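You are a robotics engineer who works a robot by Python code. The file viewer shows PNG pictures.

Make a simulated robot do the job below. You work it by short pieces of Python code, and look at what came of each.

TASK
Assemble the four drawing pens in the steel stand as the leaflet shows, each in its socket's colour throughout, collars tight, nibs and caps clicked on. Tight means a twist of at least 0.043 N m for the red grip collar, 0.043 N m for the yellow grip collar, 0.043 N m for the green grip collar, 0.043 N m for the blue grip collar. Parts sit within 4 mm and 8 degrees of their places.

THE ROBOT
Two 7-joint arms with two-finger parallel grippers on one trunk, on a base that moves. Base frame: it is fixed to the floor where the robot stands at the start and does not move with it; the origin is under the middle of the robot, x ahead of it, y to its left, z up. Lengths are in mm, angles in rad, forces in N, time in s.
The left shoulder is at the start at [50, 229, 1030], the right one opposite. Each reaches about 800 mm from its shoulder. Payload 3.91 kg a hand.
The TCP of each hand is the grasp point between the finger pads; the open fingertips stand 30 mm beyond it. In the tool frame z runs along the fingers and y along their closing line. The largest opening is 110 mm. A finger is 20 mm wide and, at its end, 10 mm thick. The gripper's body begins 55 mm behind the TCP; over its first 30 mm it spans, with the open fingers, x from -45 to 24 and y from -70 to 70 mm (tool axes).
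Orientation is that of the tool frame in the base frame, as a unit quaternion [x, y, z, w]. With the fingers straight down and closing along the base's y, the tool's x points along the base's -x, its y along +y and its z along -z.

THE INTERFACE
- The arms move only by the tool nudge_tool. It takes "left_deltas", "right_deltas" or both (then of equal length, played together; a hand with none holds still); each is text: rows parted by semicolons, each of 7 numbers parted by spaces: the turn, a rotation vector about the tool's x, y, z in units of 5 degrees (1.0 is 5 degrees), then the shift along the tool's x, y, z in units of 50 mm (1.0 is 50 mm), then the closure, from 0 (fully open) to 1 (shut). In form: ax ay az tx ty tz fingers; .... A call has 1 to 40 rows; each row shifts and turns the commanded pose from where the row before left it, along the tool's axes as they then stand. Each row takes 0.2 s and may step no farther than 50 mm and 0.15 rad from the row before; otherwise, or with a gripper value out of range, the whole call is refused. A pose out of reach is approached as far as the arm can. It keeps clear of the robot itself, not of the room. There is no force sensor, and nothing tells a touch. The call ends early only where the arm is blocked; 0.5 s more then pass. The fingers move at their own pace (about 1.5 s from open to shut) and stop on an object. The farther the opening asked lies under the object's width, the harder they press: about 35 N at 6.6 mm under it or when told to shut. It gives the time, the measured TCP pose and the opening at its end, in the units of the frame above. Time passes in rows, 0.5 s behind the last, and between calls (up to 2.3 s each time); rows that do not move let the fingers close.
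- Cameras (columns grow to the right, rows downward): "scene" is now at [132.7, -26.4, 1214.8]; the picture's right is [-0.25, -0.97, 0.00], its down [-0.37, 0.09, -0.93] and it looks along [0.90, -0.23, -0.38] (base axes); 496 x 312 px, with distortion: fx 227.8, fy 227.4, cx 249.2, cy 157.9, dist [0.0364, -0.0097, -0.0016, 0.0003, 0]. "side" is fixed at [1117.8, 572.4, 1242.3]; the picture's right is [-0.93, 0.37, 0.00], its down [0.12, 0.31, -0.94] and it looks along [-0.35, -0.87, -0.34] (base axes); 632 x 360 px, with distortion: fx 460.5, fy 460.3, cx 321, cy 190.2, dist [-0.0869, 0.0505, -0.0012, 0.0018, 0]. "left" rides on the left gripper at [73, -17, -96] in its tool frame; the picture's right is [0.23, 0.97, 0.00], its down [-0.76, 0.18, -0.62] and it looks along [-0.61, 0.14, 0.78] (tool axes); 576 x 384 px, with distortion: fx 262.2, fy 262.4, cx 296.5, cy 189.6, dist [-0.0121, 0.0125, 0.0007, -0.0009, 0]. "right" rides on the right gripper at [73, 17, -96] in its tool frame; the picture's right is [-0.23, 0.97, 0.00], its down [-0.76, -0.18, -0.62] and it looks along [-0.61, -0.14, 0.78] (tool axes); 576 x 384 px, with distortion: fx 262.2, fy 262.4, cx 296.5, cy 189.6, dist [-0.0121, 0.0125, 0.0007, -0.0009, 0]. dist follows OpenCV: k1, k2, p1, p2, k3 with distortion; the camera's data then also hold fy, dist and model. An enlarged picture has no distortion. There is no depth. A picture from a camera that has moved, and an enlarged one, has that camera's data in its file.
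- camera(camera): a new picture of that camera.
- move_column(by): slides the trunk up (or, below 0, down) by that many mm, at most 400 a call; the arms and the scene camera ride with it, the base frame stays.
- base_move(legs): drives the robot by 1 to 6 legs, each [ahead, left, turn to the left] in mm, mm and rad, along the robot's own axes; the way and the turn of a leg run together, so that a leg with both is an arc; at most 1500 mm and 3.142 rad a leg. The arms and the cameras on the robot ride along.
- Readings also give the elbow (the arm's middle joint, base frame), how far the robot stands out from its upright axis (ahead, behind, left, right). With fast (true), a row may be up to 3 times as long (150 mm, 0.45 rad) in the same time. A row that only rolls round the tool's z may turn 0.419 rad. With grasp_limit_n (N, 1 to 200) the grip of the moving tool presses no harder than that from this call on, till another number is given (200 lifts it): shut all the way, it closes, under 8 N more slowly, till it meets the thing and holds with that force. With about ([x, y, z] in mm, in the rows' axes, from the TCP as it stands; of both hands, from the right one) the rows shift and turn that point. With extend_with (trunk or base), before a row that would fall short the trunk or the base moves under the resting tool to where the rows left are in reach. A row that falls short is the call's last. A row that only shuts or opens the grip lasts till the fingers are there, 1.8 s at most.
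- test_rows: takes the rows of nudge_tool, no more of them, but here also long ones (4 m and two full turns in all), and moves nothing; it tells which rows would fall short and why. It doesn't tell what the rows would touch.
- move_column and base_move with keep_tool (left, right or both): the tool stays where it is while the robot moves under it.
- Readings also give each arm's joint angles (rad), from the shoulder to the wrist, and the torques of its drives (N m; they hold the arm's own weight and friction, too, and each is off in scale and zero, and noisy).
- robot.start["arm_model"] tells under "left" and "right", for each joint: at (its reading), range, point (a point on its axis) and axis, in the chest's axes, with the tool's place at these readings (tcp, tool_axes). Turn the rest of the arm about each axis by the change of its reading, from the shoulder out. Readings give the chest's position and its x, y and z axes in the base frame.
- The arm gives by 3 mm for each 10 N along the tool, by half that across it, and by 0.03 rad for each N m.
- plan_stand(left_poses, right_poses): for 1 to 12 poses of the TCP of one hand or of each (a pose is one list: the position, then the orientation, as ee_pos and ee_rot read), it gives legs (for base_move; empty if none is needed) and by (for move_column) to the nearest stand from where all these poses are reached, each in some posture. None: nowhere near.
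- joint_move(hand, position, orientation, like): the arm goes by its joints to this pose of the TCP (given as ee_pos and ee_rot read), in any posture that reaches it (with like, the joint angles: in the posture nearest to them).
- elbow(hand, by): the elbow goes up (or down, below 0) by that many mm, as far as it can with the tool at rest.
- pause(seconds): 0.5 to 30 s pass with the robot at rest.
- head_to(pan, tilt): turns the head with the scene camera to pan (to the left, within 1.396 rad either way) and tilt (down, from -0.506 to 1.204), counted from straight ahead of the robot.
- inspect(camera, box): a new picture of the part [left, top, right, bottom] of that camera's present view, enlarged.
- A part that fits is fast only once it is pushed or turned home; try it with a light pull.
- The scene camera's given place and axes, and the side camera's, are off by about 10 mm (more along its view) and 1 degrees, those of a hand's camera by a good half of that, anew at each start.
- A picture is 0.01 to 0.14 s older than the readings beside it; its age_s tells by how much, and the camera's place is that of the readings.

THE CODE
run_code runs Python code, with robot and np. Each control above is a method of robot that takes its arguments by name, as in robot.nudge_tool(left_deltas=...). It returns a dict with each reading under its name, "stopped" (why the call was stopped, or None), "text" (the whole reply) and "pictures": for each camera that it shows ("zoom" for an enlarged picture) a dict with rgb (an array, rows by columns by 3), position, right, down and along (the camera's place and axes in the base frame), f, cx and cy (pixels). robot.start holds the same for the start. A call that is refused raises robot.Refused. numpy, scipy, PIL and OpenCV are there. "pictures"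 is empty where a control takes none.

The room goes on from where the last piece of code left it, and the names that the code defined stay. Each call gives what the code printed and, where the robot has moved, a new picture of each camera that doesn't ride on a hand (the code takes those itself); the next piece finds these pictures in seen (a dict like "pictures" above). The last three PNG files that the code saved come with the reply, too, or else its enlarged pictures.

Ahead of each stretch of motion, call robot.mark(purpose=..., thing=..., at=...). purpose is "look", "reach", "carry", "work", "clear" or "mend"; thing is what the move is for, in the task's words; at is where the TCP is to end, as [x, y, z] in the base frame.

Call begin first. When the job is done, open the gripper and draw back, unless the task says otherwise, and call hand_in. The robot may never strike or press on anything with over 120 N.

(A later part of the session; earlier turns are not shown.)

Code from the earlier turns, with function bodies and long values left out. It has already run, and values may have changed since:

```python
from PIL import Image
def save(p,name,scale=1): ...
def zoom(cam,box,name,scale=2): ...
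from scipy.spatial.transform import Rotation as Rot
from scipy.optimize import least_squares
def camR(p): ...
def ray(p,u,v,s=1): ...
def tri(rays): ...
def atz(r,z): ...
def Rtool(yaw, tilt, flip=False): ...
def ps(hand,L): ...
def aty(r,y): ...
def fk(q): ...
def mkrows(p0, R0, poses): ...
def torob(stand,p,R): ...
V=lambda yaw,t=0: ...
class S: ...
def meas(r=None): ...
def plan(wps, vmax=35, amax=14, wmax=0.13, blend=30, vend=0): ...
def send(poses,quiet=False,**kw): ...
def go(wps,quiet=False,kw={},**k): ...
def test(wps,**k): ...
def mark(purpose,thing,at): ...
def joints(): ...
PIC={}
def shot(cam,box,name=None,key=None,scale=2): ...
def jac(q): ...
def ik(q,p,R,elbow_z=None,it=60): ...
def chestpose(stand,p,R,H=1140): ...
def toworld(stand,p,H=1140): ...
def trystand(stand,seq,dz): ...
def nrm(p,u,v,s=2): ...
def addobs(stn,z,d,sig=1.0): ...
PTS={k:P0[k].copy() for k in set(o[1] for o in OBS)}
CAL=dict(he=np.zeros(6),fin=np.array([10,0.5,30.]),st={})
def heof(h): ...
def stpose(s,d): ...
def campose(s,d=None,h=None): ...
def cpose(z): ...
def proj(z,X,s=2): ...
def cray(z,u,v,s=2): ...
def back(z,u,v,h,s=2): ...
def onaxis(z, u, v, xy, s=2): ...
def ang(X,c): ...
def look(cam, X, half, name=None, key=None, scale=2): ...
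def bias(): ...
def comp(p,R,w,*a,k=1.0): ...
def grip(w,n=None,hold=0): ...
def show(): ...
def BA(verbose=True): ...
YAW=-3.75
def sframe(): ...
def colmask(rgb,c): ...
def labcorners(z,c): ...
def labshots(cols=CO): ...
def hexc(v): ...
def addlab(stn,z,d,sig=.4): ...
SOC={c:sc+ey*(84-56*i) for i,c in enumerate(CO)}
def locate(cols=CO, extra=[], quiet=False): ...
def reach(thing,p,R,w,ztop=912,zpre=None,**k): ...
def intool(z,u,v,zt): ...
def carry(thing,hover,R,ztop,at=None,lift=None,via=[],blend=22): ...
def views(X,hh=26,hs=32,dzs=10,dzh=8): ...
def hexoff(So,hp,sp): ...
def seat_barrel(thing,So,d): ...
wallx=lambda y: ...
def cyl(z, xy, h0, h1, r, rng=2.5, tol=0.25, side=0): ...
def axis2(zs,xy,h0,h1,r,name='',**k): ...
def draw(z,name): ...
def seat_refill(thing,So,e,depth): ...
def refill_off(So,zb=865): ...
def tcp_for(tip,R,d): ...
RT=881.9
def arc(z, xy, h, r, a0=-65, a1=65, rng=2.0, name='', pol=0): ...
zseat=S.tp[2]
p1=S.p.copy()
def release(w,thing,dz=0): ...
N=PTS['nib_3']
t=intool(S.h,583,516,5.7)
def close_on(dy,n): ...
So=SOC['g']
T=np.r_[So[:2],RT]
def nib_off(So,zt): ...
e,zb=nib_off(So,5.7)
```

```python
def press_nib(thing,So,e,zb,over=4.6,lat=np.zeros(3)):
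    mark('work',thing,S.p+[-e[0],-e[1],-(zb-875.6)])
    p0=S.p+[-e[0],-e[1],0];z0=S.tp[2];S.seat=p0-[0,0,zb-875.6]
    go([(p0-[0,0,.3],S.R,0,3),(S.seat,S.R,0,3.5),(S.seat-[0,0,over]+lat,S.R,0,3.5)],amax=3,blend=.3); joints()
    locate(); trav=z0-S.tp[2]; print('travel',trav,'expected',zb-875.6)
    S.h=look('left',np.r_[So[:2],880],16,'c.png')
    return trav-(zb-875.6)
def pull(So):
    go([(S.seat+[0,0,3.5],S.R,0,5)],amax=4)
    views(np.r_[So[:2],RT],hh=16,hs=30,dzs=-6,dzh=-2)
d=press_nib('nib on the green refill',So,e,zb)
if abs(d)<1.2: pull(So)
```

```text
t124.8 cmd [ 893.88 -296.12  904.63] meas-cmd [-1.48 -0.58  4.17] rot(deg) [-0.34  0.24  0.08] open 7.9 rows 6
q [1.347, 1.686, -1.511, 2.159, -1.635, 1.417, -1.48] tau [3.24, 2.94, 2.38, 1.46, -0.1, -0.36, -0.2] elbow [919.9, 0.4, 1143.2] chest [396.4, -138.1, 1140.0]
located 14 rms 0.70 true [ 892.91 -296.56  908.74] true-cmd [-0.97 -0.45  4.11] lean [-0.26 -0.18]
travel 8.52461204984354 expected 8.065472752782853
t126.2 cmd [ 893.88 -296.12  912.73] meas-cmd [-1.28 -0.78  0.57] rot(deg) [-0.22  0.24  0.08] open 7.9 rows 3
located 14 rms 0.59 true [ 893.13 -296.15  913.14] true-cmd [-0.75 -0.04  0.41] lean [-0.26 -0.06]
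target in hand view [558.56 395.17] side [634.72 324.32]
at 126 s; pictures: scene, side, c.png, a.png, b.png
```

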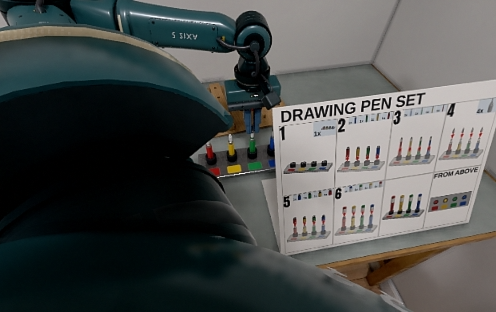

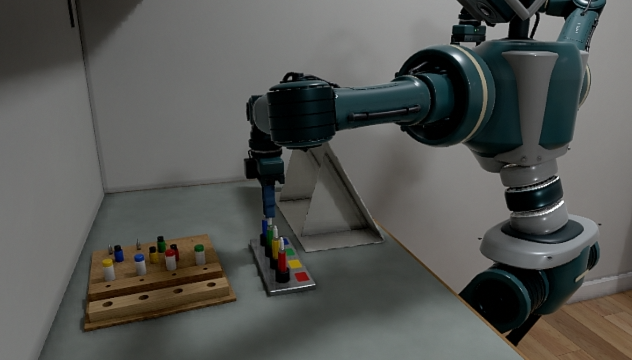

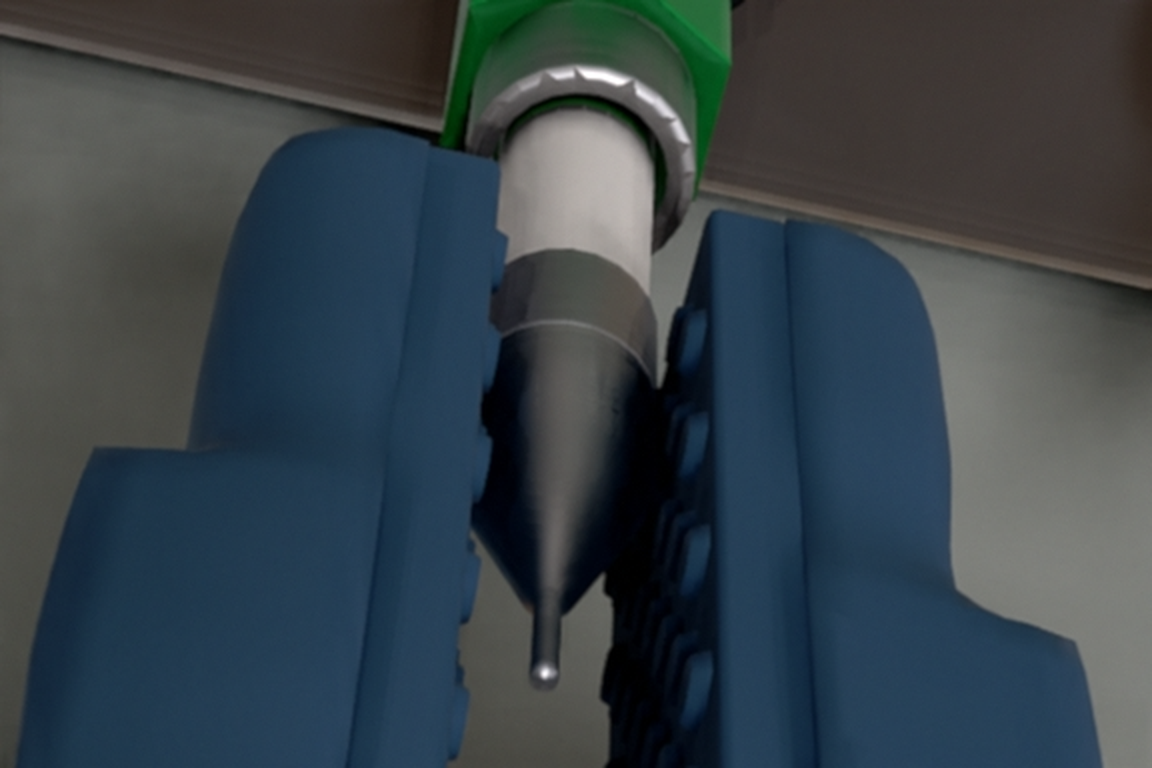

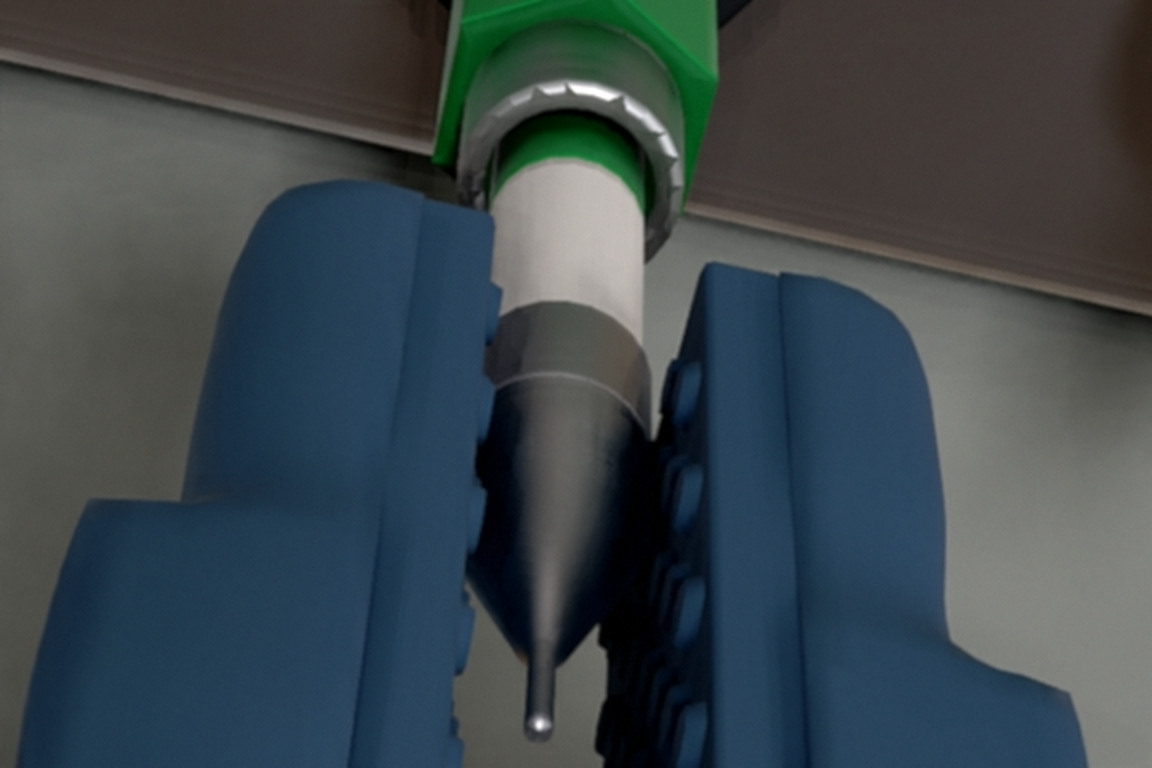

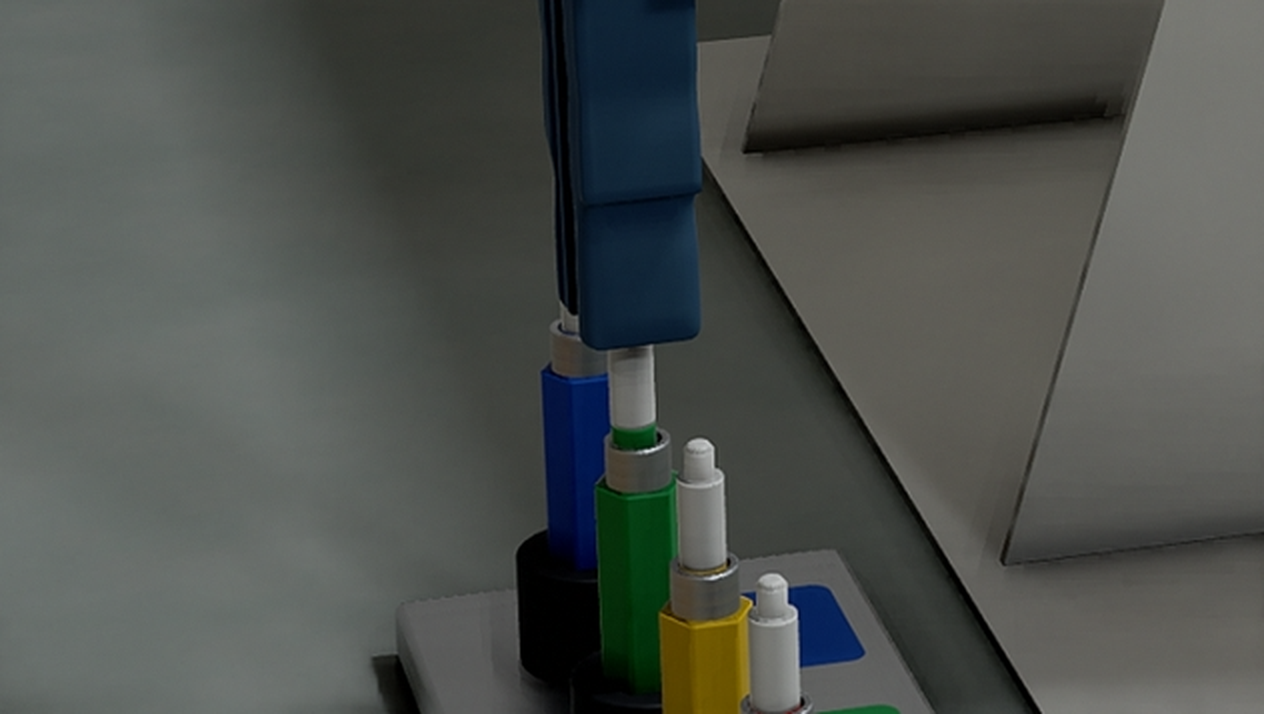

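```python
def setback(dxy=(0,0),dz=-.6): go([(S.seat+[dxy[0],dxy[1],dz],S.R,0,5)],amax=4,quiet=True)
N=PTS['nib_2']; Rg=V(-18,13); p=tcp_for([N[0]+1.2+1.0,N[1]+.8,792.6],Rg,30); print(p)
t=test([(np.r_[S.p[:2],948],S.R,20,22),(np.r_[p[:2],885],Rg,20),(p,Rg,20,18)],blend=18); print(t)
setback((-.7,0)); release(20,'nib')
reach('nib',p,Rg,20,ztop=948,zpre=885); joints()
S.h=look('left',N+[0,0,-16],24,'a.png'); print(proj(S.h,N), S.R.inv().apply(N-S.p))
S.s=look('side',N+[0,0,-10],40,'b.png')
z=look('side',SOC['g']+[0,0,70],30,'c.png','M_side')
```

```text
[1160.17 -430.09  821.83]
every row is in reach
t131.4 cmd [1160.17 -430.09  821.83] meas-cmd [-2.37 -2.51  0.87] rot(deg) [-0.11  0.11 -0.2 ] open 19.9 rows 16
q [1.248, 0.986, -1.504, 0.649, -1.648, 1.119, -2.515] tau [13.76, 5.13, 3.04, 0.9, -0.11, -0.43, -0.09] elbow [922.2, -204.8, 1084.5] chest [398.2, -138.5, 1142.7]
[556.11 578.95] [-3.38 -1.44  7.16]
at 131 s; pictures: scene, side, a.png, b.png, c.png
```

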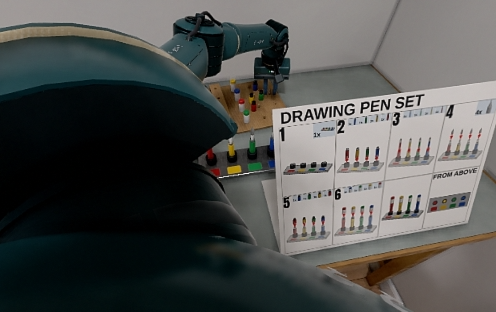

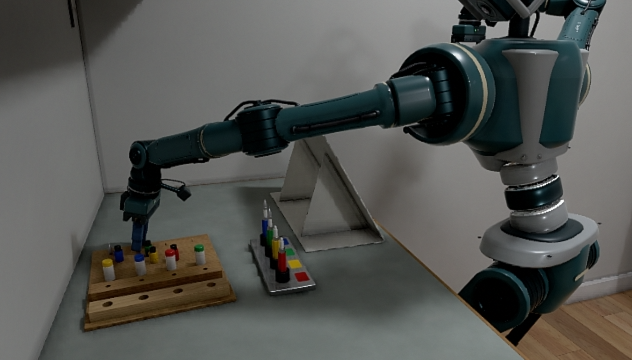

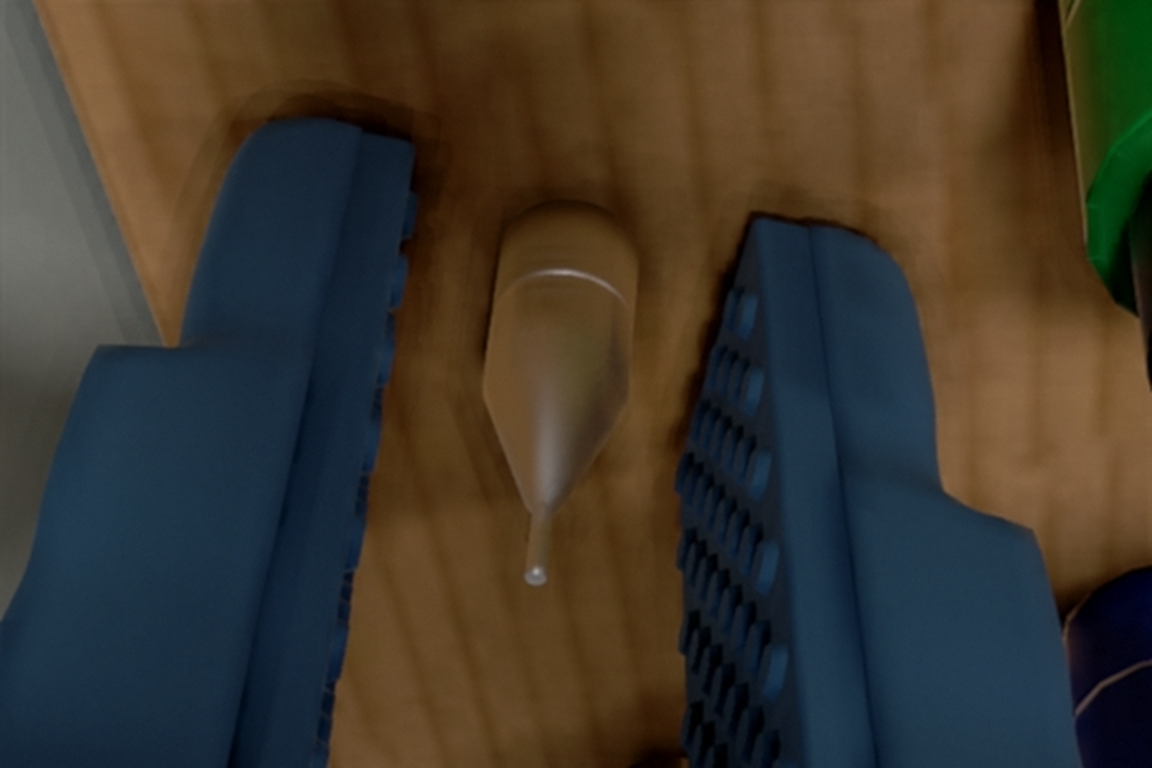

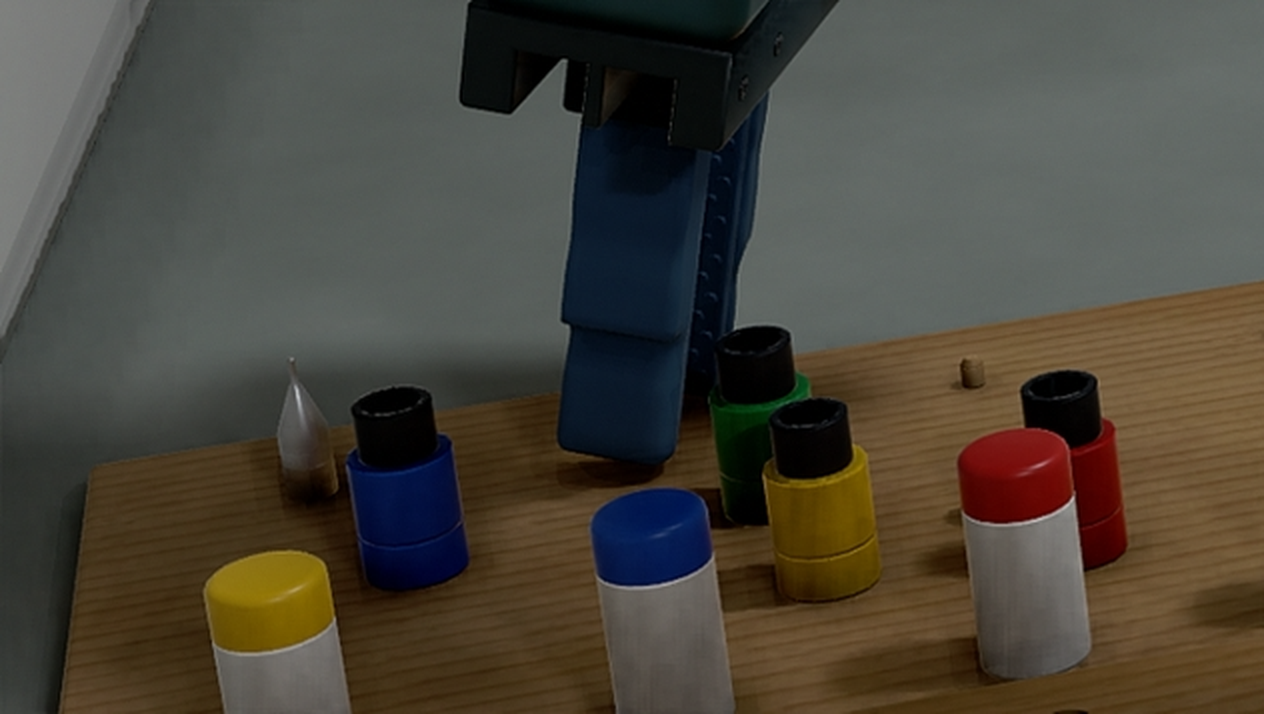

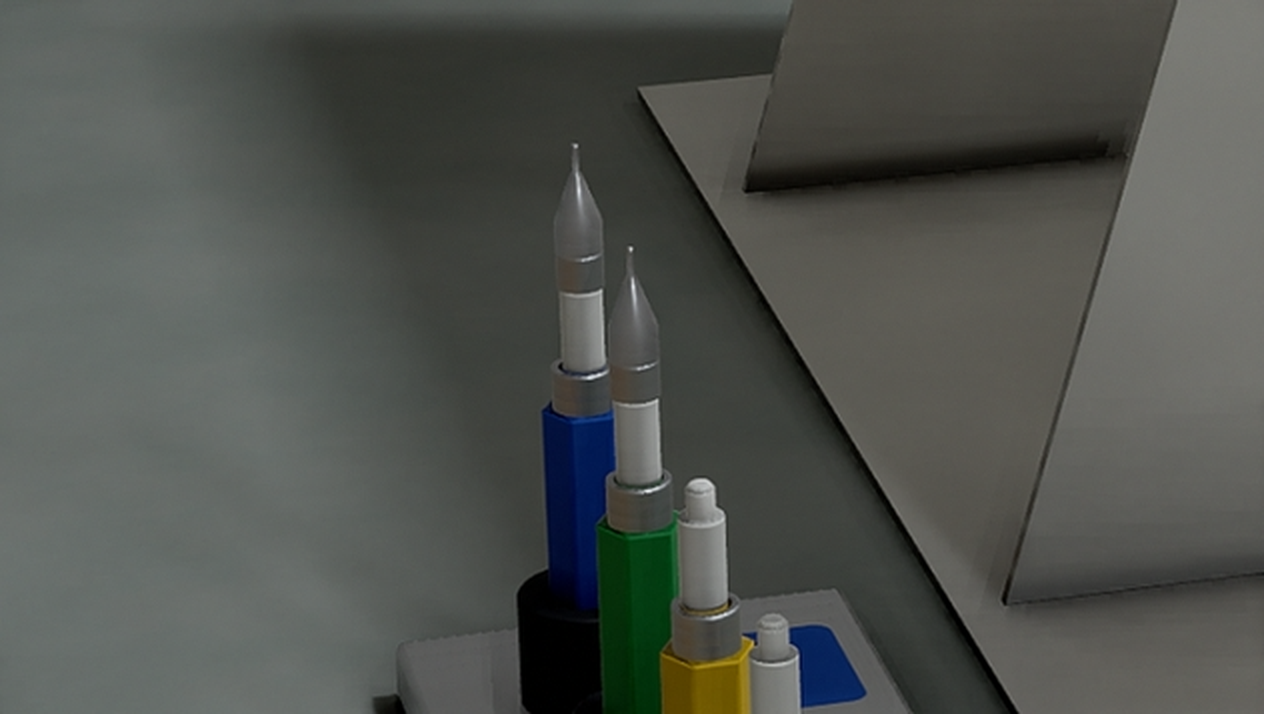

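```python
print('green nib tip',onaxis(PIC['M_side'],630,247,SOC['g']))
def locate_rack(pts,cols,show=None):
    # true tool position from known points: pts = [(picture,name,(u,v))], cols = collars whose top rims are fitted
    obs=[(PTS[k],nrm(z,*uv)) for z,k,uv in pts]
    for i,k in enumerate(cols):
        z=look('left',PTS[k],14); c=arc(z,PTS[k],PTS[k][2]-.2,6.75,100,260,rng=4,name=k)
        obs.append((PTS[k],nrm(z,*proj(z,np.r_[c,PTS[k][2]]))))
        if show and i<len(show): draw(z,show[i])
    p0,R0=meas();t,Rc=heof(CAL['he'])
    def res(d):
        R=Rot.from_rotvec(d[3:]/200)*R0;C=p0+d[:3]+R.apply(t);M=(R*Rc).as_matrix()
        return np.r_[np.ravel([((M.T@(X-C))[:2]/(M.T@(X-C))[2]-n)/.0012 for X,n in obs]),d/[1,1,.7,.3,.3,.3]]
    s=least_squares(res,np.zeros(6),loss='soft_l1');d=s.x
    S.tp,S.tR=p0+d[:3],Rot.from_rotvec(d[3:]/200)*R0
    print('rack-located: true-cmd',S.tp-S.p,'res',s.fun[:-6])
locate_rack([(S.h,'nib_2',(536,574))],['col_g','col_y'],['a.png','b.png'])
print('tip in tool',S.tR.inv().apply(N-S.tp))
```

```text
green nib tip (np.float64(903.94), -0.25)
col_g arc-ref [ 1.31 -3.87] edge 3.2
col_y arc-ref [-1.01 -0.23] edge 16.2
rack-located: true-cmd [-0.92 -1.53 -0.11] res [ -0.21   0.62  28.04 -20.6   -1.72   0.93]
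tip in tool [-3.8   0.36  7.15]
at 131 s; pictures: a.png, b.png
```

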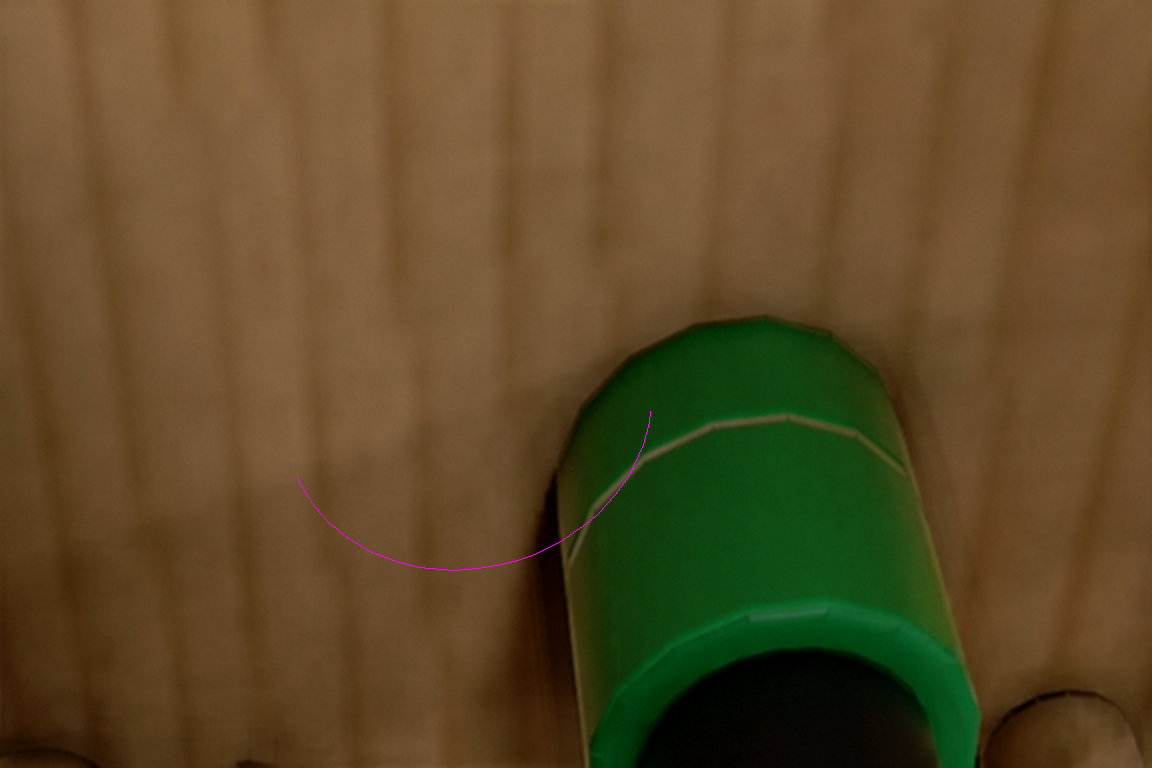

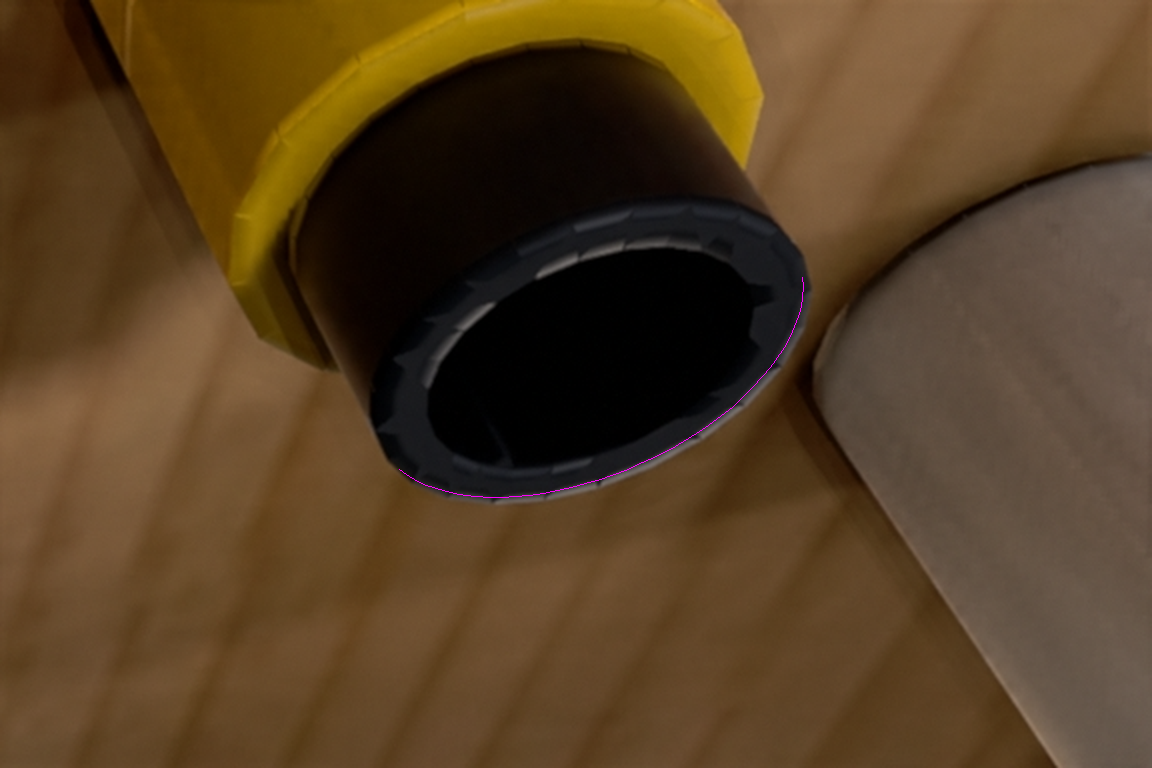

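```python
import os,glob
fs=sorted(glob.glob('*.png'),key=os.path.getmtime); print(len(fs),[f for f in fs if 'zoom' not in f][-14:])
sv=(S.p,S.R,S.w)
S.p,S.R,S.w=S.log[-2][0],S.log[-2][1],20
for q in plan([(np.r_[S.p[:2],948],S.R,20,22),(np.r_[p[:2],885],Rg,20),(p,Rg,20,18)],blend=18): print(q[0],q[0]+q[1].apply([0,0,30]))
S.p,S.R,S.w=sv
sides=[f for f in fs if 'side' in f][-5:]
if sides:
    ims=[Image.open(f).crop((95,222,205,282)).resize((550,300),Image.LANCZOS) for f in sides[-4:]]
    M=Image.new('RGB',(1100,600))
    for i,im in enumerate(ims): M.paste(im,((i%2)*550,(i//2)*300))
    M.save('a.png'); print(sides)
z=shot('left',None,'b.png')
```

```text
3 ['c.png', 'a.png', 'b.png']
[ 893.18 -296.12  915.11] [ 893.18 -296.12  885.11]
[ 893.36 -296.21  933.64] [ 893.36 -296.21  903.64]
[ 908.09 -303.6   944.47] [ 908.46 -303.67  914.47]
[ 936.42 -317.81  937.8 ] [ 937.5  -318.04  907.82]
[ 965.85 -332.58  930.85] [ 967.66 -332.99  900.91]
[ 995.28 -347.35  923.91] [ 997.81 -347.96  894.02]
[1024.71 -362.12  916.96] [1027.96 -362.95  887.15]
[1054.14 -376.88  910.02] [1058.09 -377.96  880.3 ]
[1083.57 -391.65  903.08] [1088.22 -392.98  873.47]
[1113.   -406.42  896.13] [1118.34 -408.03  866.65]
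[1141.37 -420.66  889.44] [1147.37 -422.55  860.1 ]
[1157.7  -428.85  879.03] [1164.11 -430.94  849.8 ]
[1160.17 -430.09  862.18] [1166.59 -432.18  832.95]
[1160.17 -430.09  844.87] [1166.59 -432.18  815.64]
[1160.17 -430.09  828.3 ] [1166.59 -432.18  799.07]
[1160.17 -430.09  821.83] [1166.59 -432.18  792.6 ]
at 131 s; pictures: b.png
```

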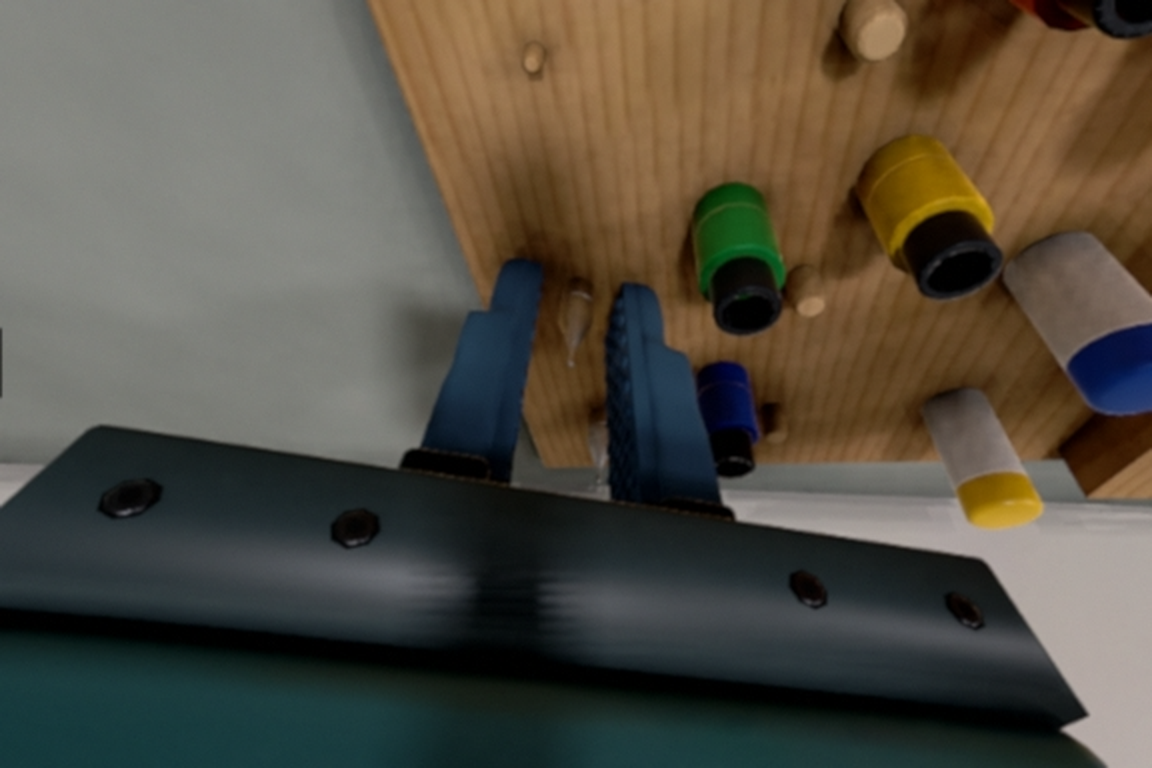

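```python
HN=S.h
locate_rack([(HN,'nib_2',(536,574))],['col_y','col_b'],['a.png'])
tin=S.tR.inv().apply(N-S.tp); print('tip in tool',tin)
t_,Rc_=heof(CAL['he']); S.cam=(S.tp+S.tR.apply(t_),S.tR*Rc_)
g0=atz(cray(S.s,754,339),821.6); print('green from side',g0)
z=look('left',g0,16); z['pose']=S.cam; c=arc(z,g0,821.4,6.9,100,260,rng=5,name='col_g'); draw(z,'b.png'); print(c)
for k in ('col_b','col_y','col_r','cap_y','cap_b','cap_r','nib_1'): print(k,proj(S.s,PTS[k]))
```

```text
col_y arc-ref [-1.01 -0.23] edge 16.0
col_b arc-ref [ 0.21 -0.51] edge 9.6
rack-located: true-cmd [-0.67 -1.64 -0.12] res [ 0.16 -0.38  0.    0.57 -0.04 -0.5 ]
tip in tool [-3.54  0.36  7.07]
green from side [1142.63 -395.42  821.6 ]
col_g arc-ref [0.11 1.23] edge 20.6
[1142.74 -394.2 ]
col_b [392.19 403.04]
col_y [807.52 414.57]
col_r [1059.84  385.81]
cap_y [277.09 573.27]
cap_b [649.84 510.92]
cap_r [1013.65  451.02]
nib_1 [290.82 358.54]
at 131 s; pictures: a.png, b.png
```

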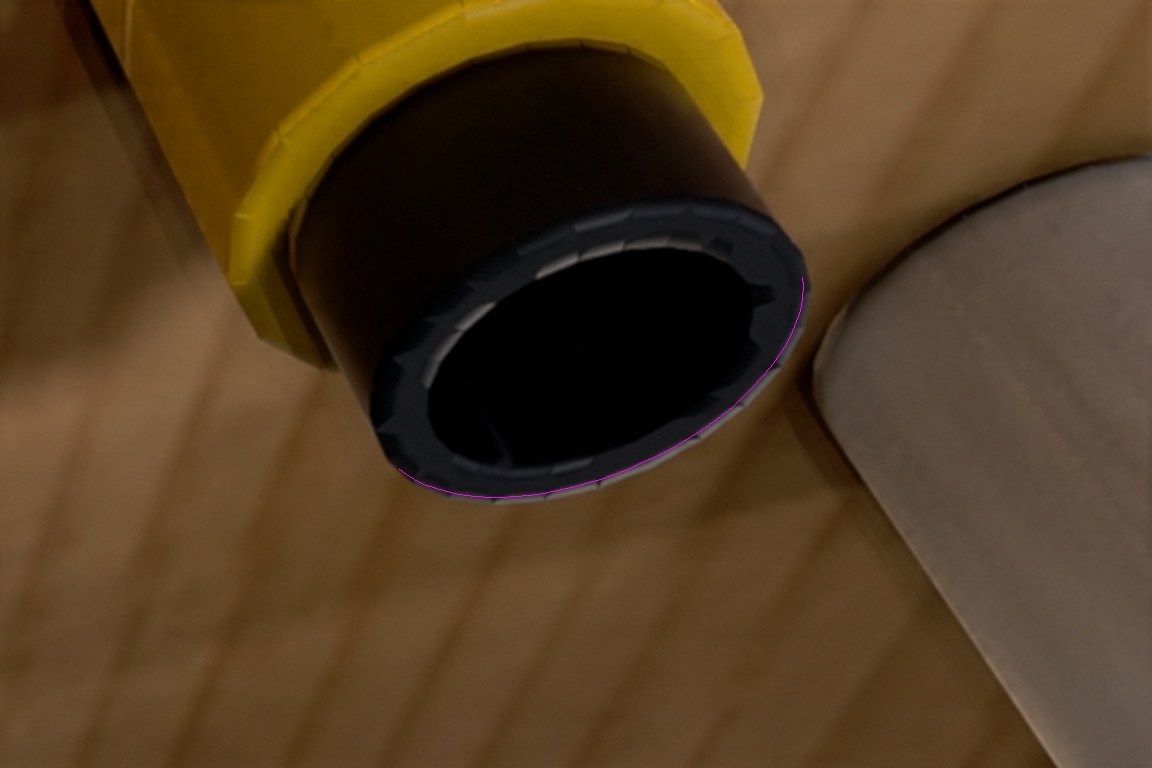

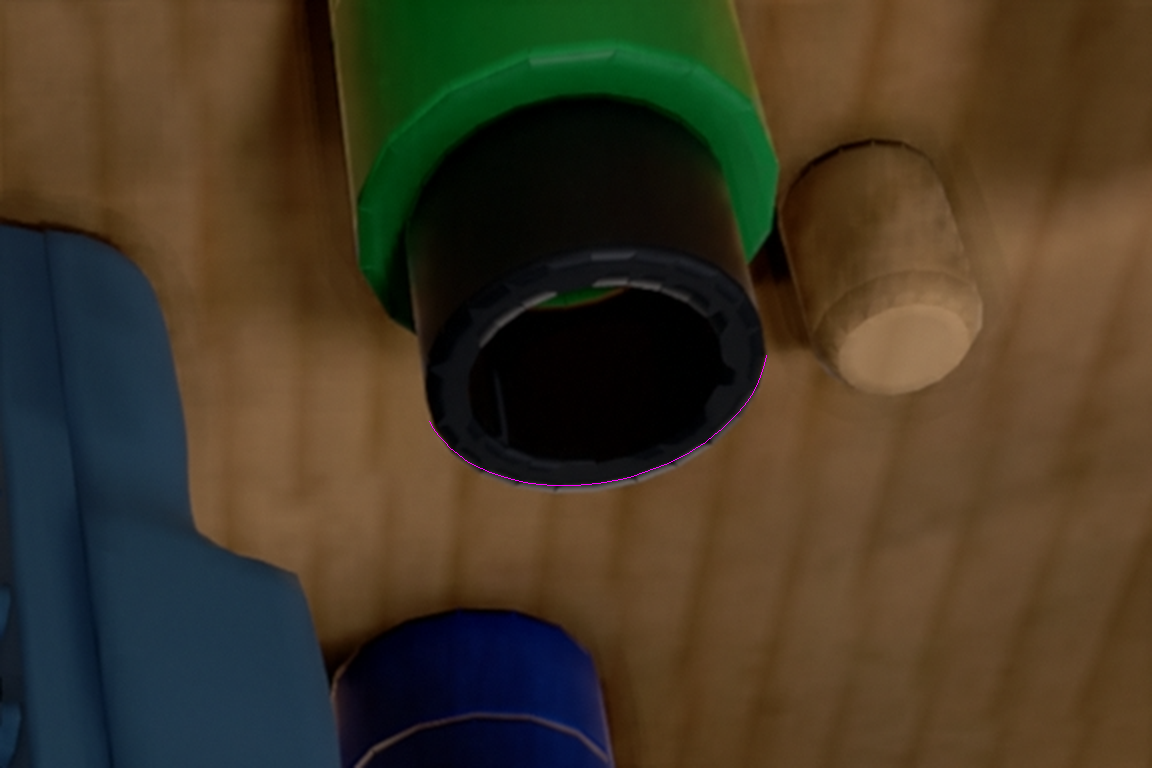

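```python
PTS['col_g']=np.array([1142.7,-394.5,821.6])
nb=S.tR.inv().apply(N-[0,0,27.9]-S.tp); nb[1]=0; print('nib bottom in tool',nb)
close_on(tin[1],30)
So=SOC['y'];T=np.r_[So[:2],RT]
hov=np.r_[So[:2],884.5]-Rg.apply(nb)+[.4,0,0]
mark('carry','nib',hov-[0,0,9])
wps=[(np.r_[S.p[:2],905],Rg,0,20),([975,-262,938],Rg,0,30),(np.r_[hov[:2],934],Rg,0,20),(hov,Rg,0,10)]
t=test(wps,blend=22);print(t); assert 'every' in t
go(wps,blend=22); joints()
views(T,hh=16,hs=30,dzs=0,dzh=4)
def nib_off(So,nb):
    S.h['marks']=[]
    X=S.tp+S.tR.apply(nb);zb=X[2]
    a=arc(S.h,So,875.6,4.0,-50,75,name='shoulder',rng=1.4)
    b=arc(S.h,X,zb,4.45,-45,60,name='nib rim',rng=1.2,pol=1)
    n,c,ra,s,o=cyl(S.s,So,864,874,3.95,tol=.06); print('refill side lateral',o,'vs arc',n@(a-So[:2]),'zb',zb)
    print('offset',b-a,'by tool',X[:2]-a); draw(S.h,'a.png'); return b-a,zb
e,zb=nib_off(So,nb)
```

```text
nib bottom in tool [ 2.69  0.   34.27]
t132.9 cmd [1160.17 -430.09  821.83] meas-cmd [-2.37 -2.51  0.97] rot(deg) [-0.11  0.11 -0.2 ] open 7.9 rows 1
every row is in reach
t137.4 cmd [ 891.4  -238.75  918.49] meas-cmd [-0.6  -0.05  0.31] rot(deg) [-0.11  0.11 -0.2 ] open 7.8 rows 20
q [1.435, 1.944, -1.623, 2.433, -1.902, 1.386, -1.677] tau [2.78, 1.65, 4.24, 1.46, -0.11, -0.29, -0.17] elbow [880.3, 69.5, 1149.7] chest [397.0, -139.0, 1141.3]
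located 8 rms 0.45 true [ 890.86 -239.    918.62] true-cmd [-0.54 -0.25  0.13] lean [12.15 -4.06]
target in hand view [585.52 329.02] side [635.32 356.11]
shoulder arc-ref [ 0.17 -0.6 ] edge 12.8
nib rim arc-ref [-0.28  0.34] edge 3.5
refill side lateral -0.3799999999999981 vs arc -0.32003886580899216 zb 884.6211817534213
offset [-0.65  0.65] by tool [-0.38  0.31]
at 137 s; pictures: scene, side, b.png, a.png
```

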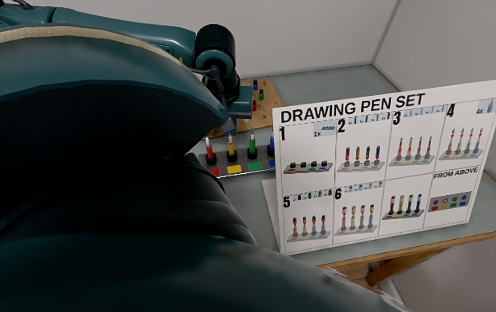

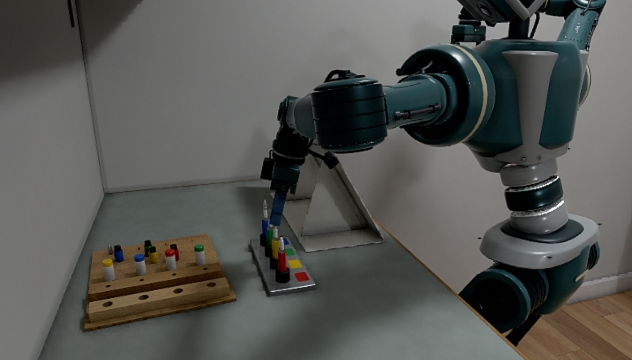

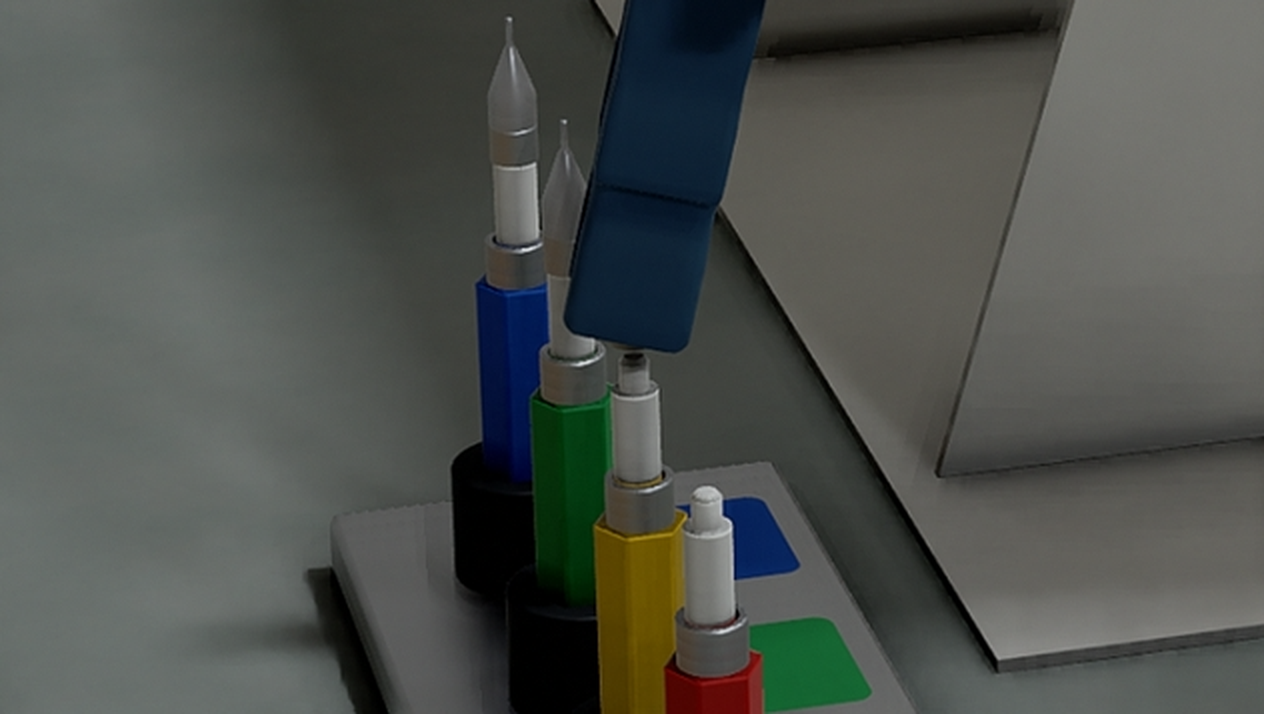

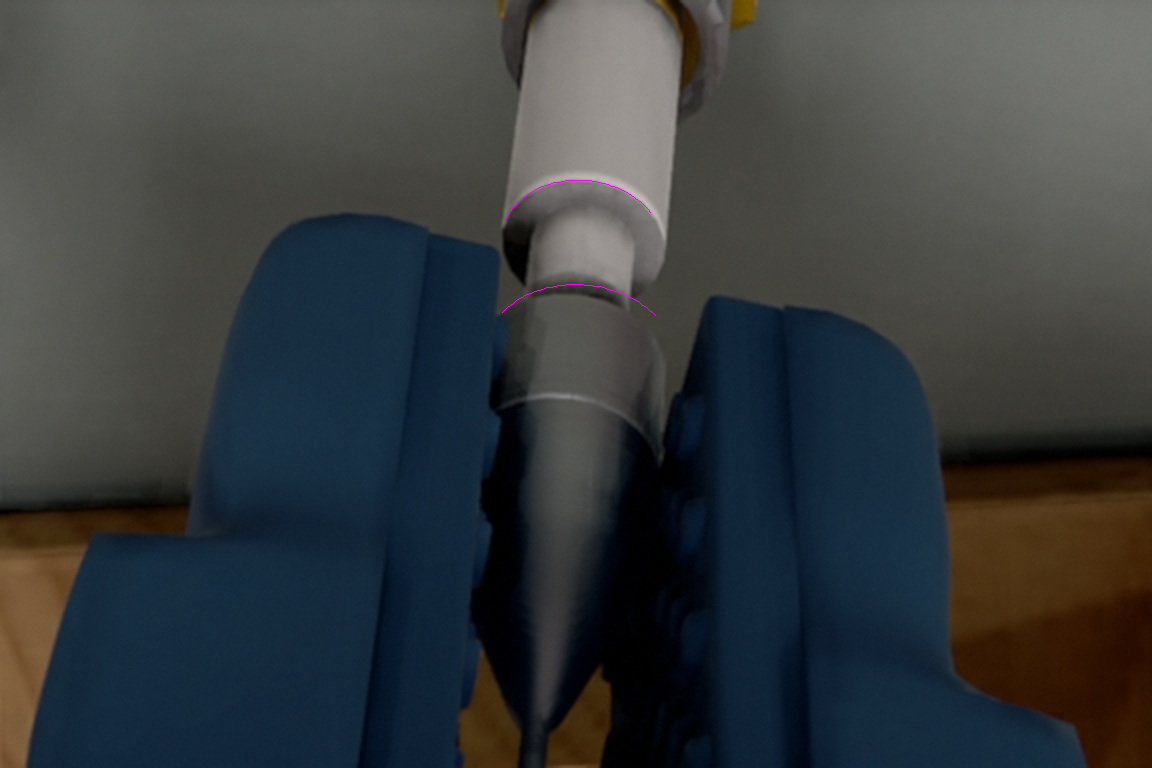

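```python
d=press_nib('nib on the yellow refill',So,np.array([-.2,.3]),zb,lat=np.array([.4,-.1,0]))
if abs(d)<1.2: pull(So)
```

```text
t139.0 cmd [ 892.   -239.15  904.87] meas-cmd [-3.4  -0.95  4.53] rot(deg) [-0.28 -0.33 -0.32] open 7.8 rows 6
q [1.412, 1.932, -1.651, 2.428, -1.943, 1.349, -1.656] tau [0.25, 1.25, 0.9, 1.36, 0.4, -0.34, -0.08] elbow [884.6, 64.8, 1153.3] chest [397.8, -140.0, 1141.6]
located 8 rms 0.40 true [ 890.4  -239.77  908.95] true-cmd [-1.6  -0.63  4.08] lean [12.58 -4.25]
travel 9.6704997502801 expected 9.021181753421274
t139.8 cmd [ 891.6  -239.05  912.97] meas-cmd [-1.7  -0.05  0.33] rot(deg) [-0.09  0.22 -0.2 ] open 7.8 rows 3
located 8 rms 0.45 true [ 890.83 -239.33  912.73] true-cmd [-0.77 -0.28 -0.24] lean [12.05 -4.05]
target in hand view [573.58 405.99] side [634.32 322.91]
at 140 s; pictures: scene, side, c.png, a.png, b.png
```

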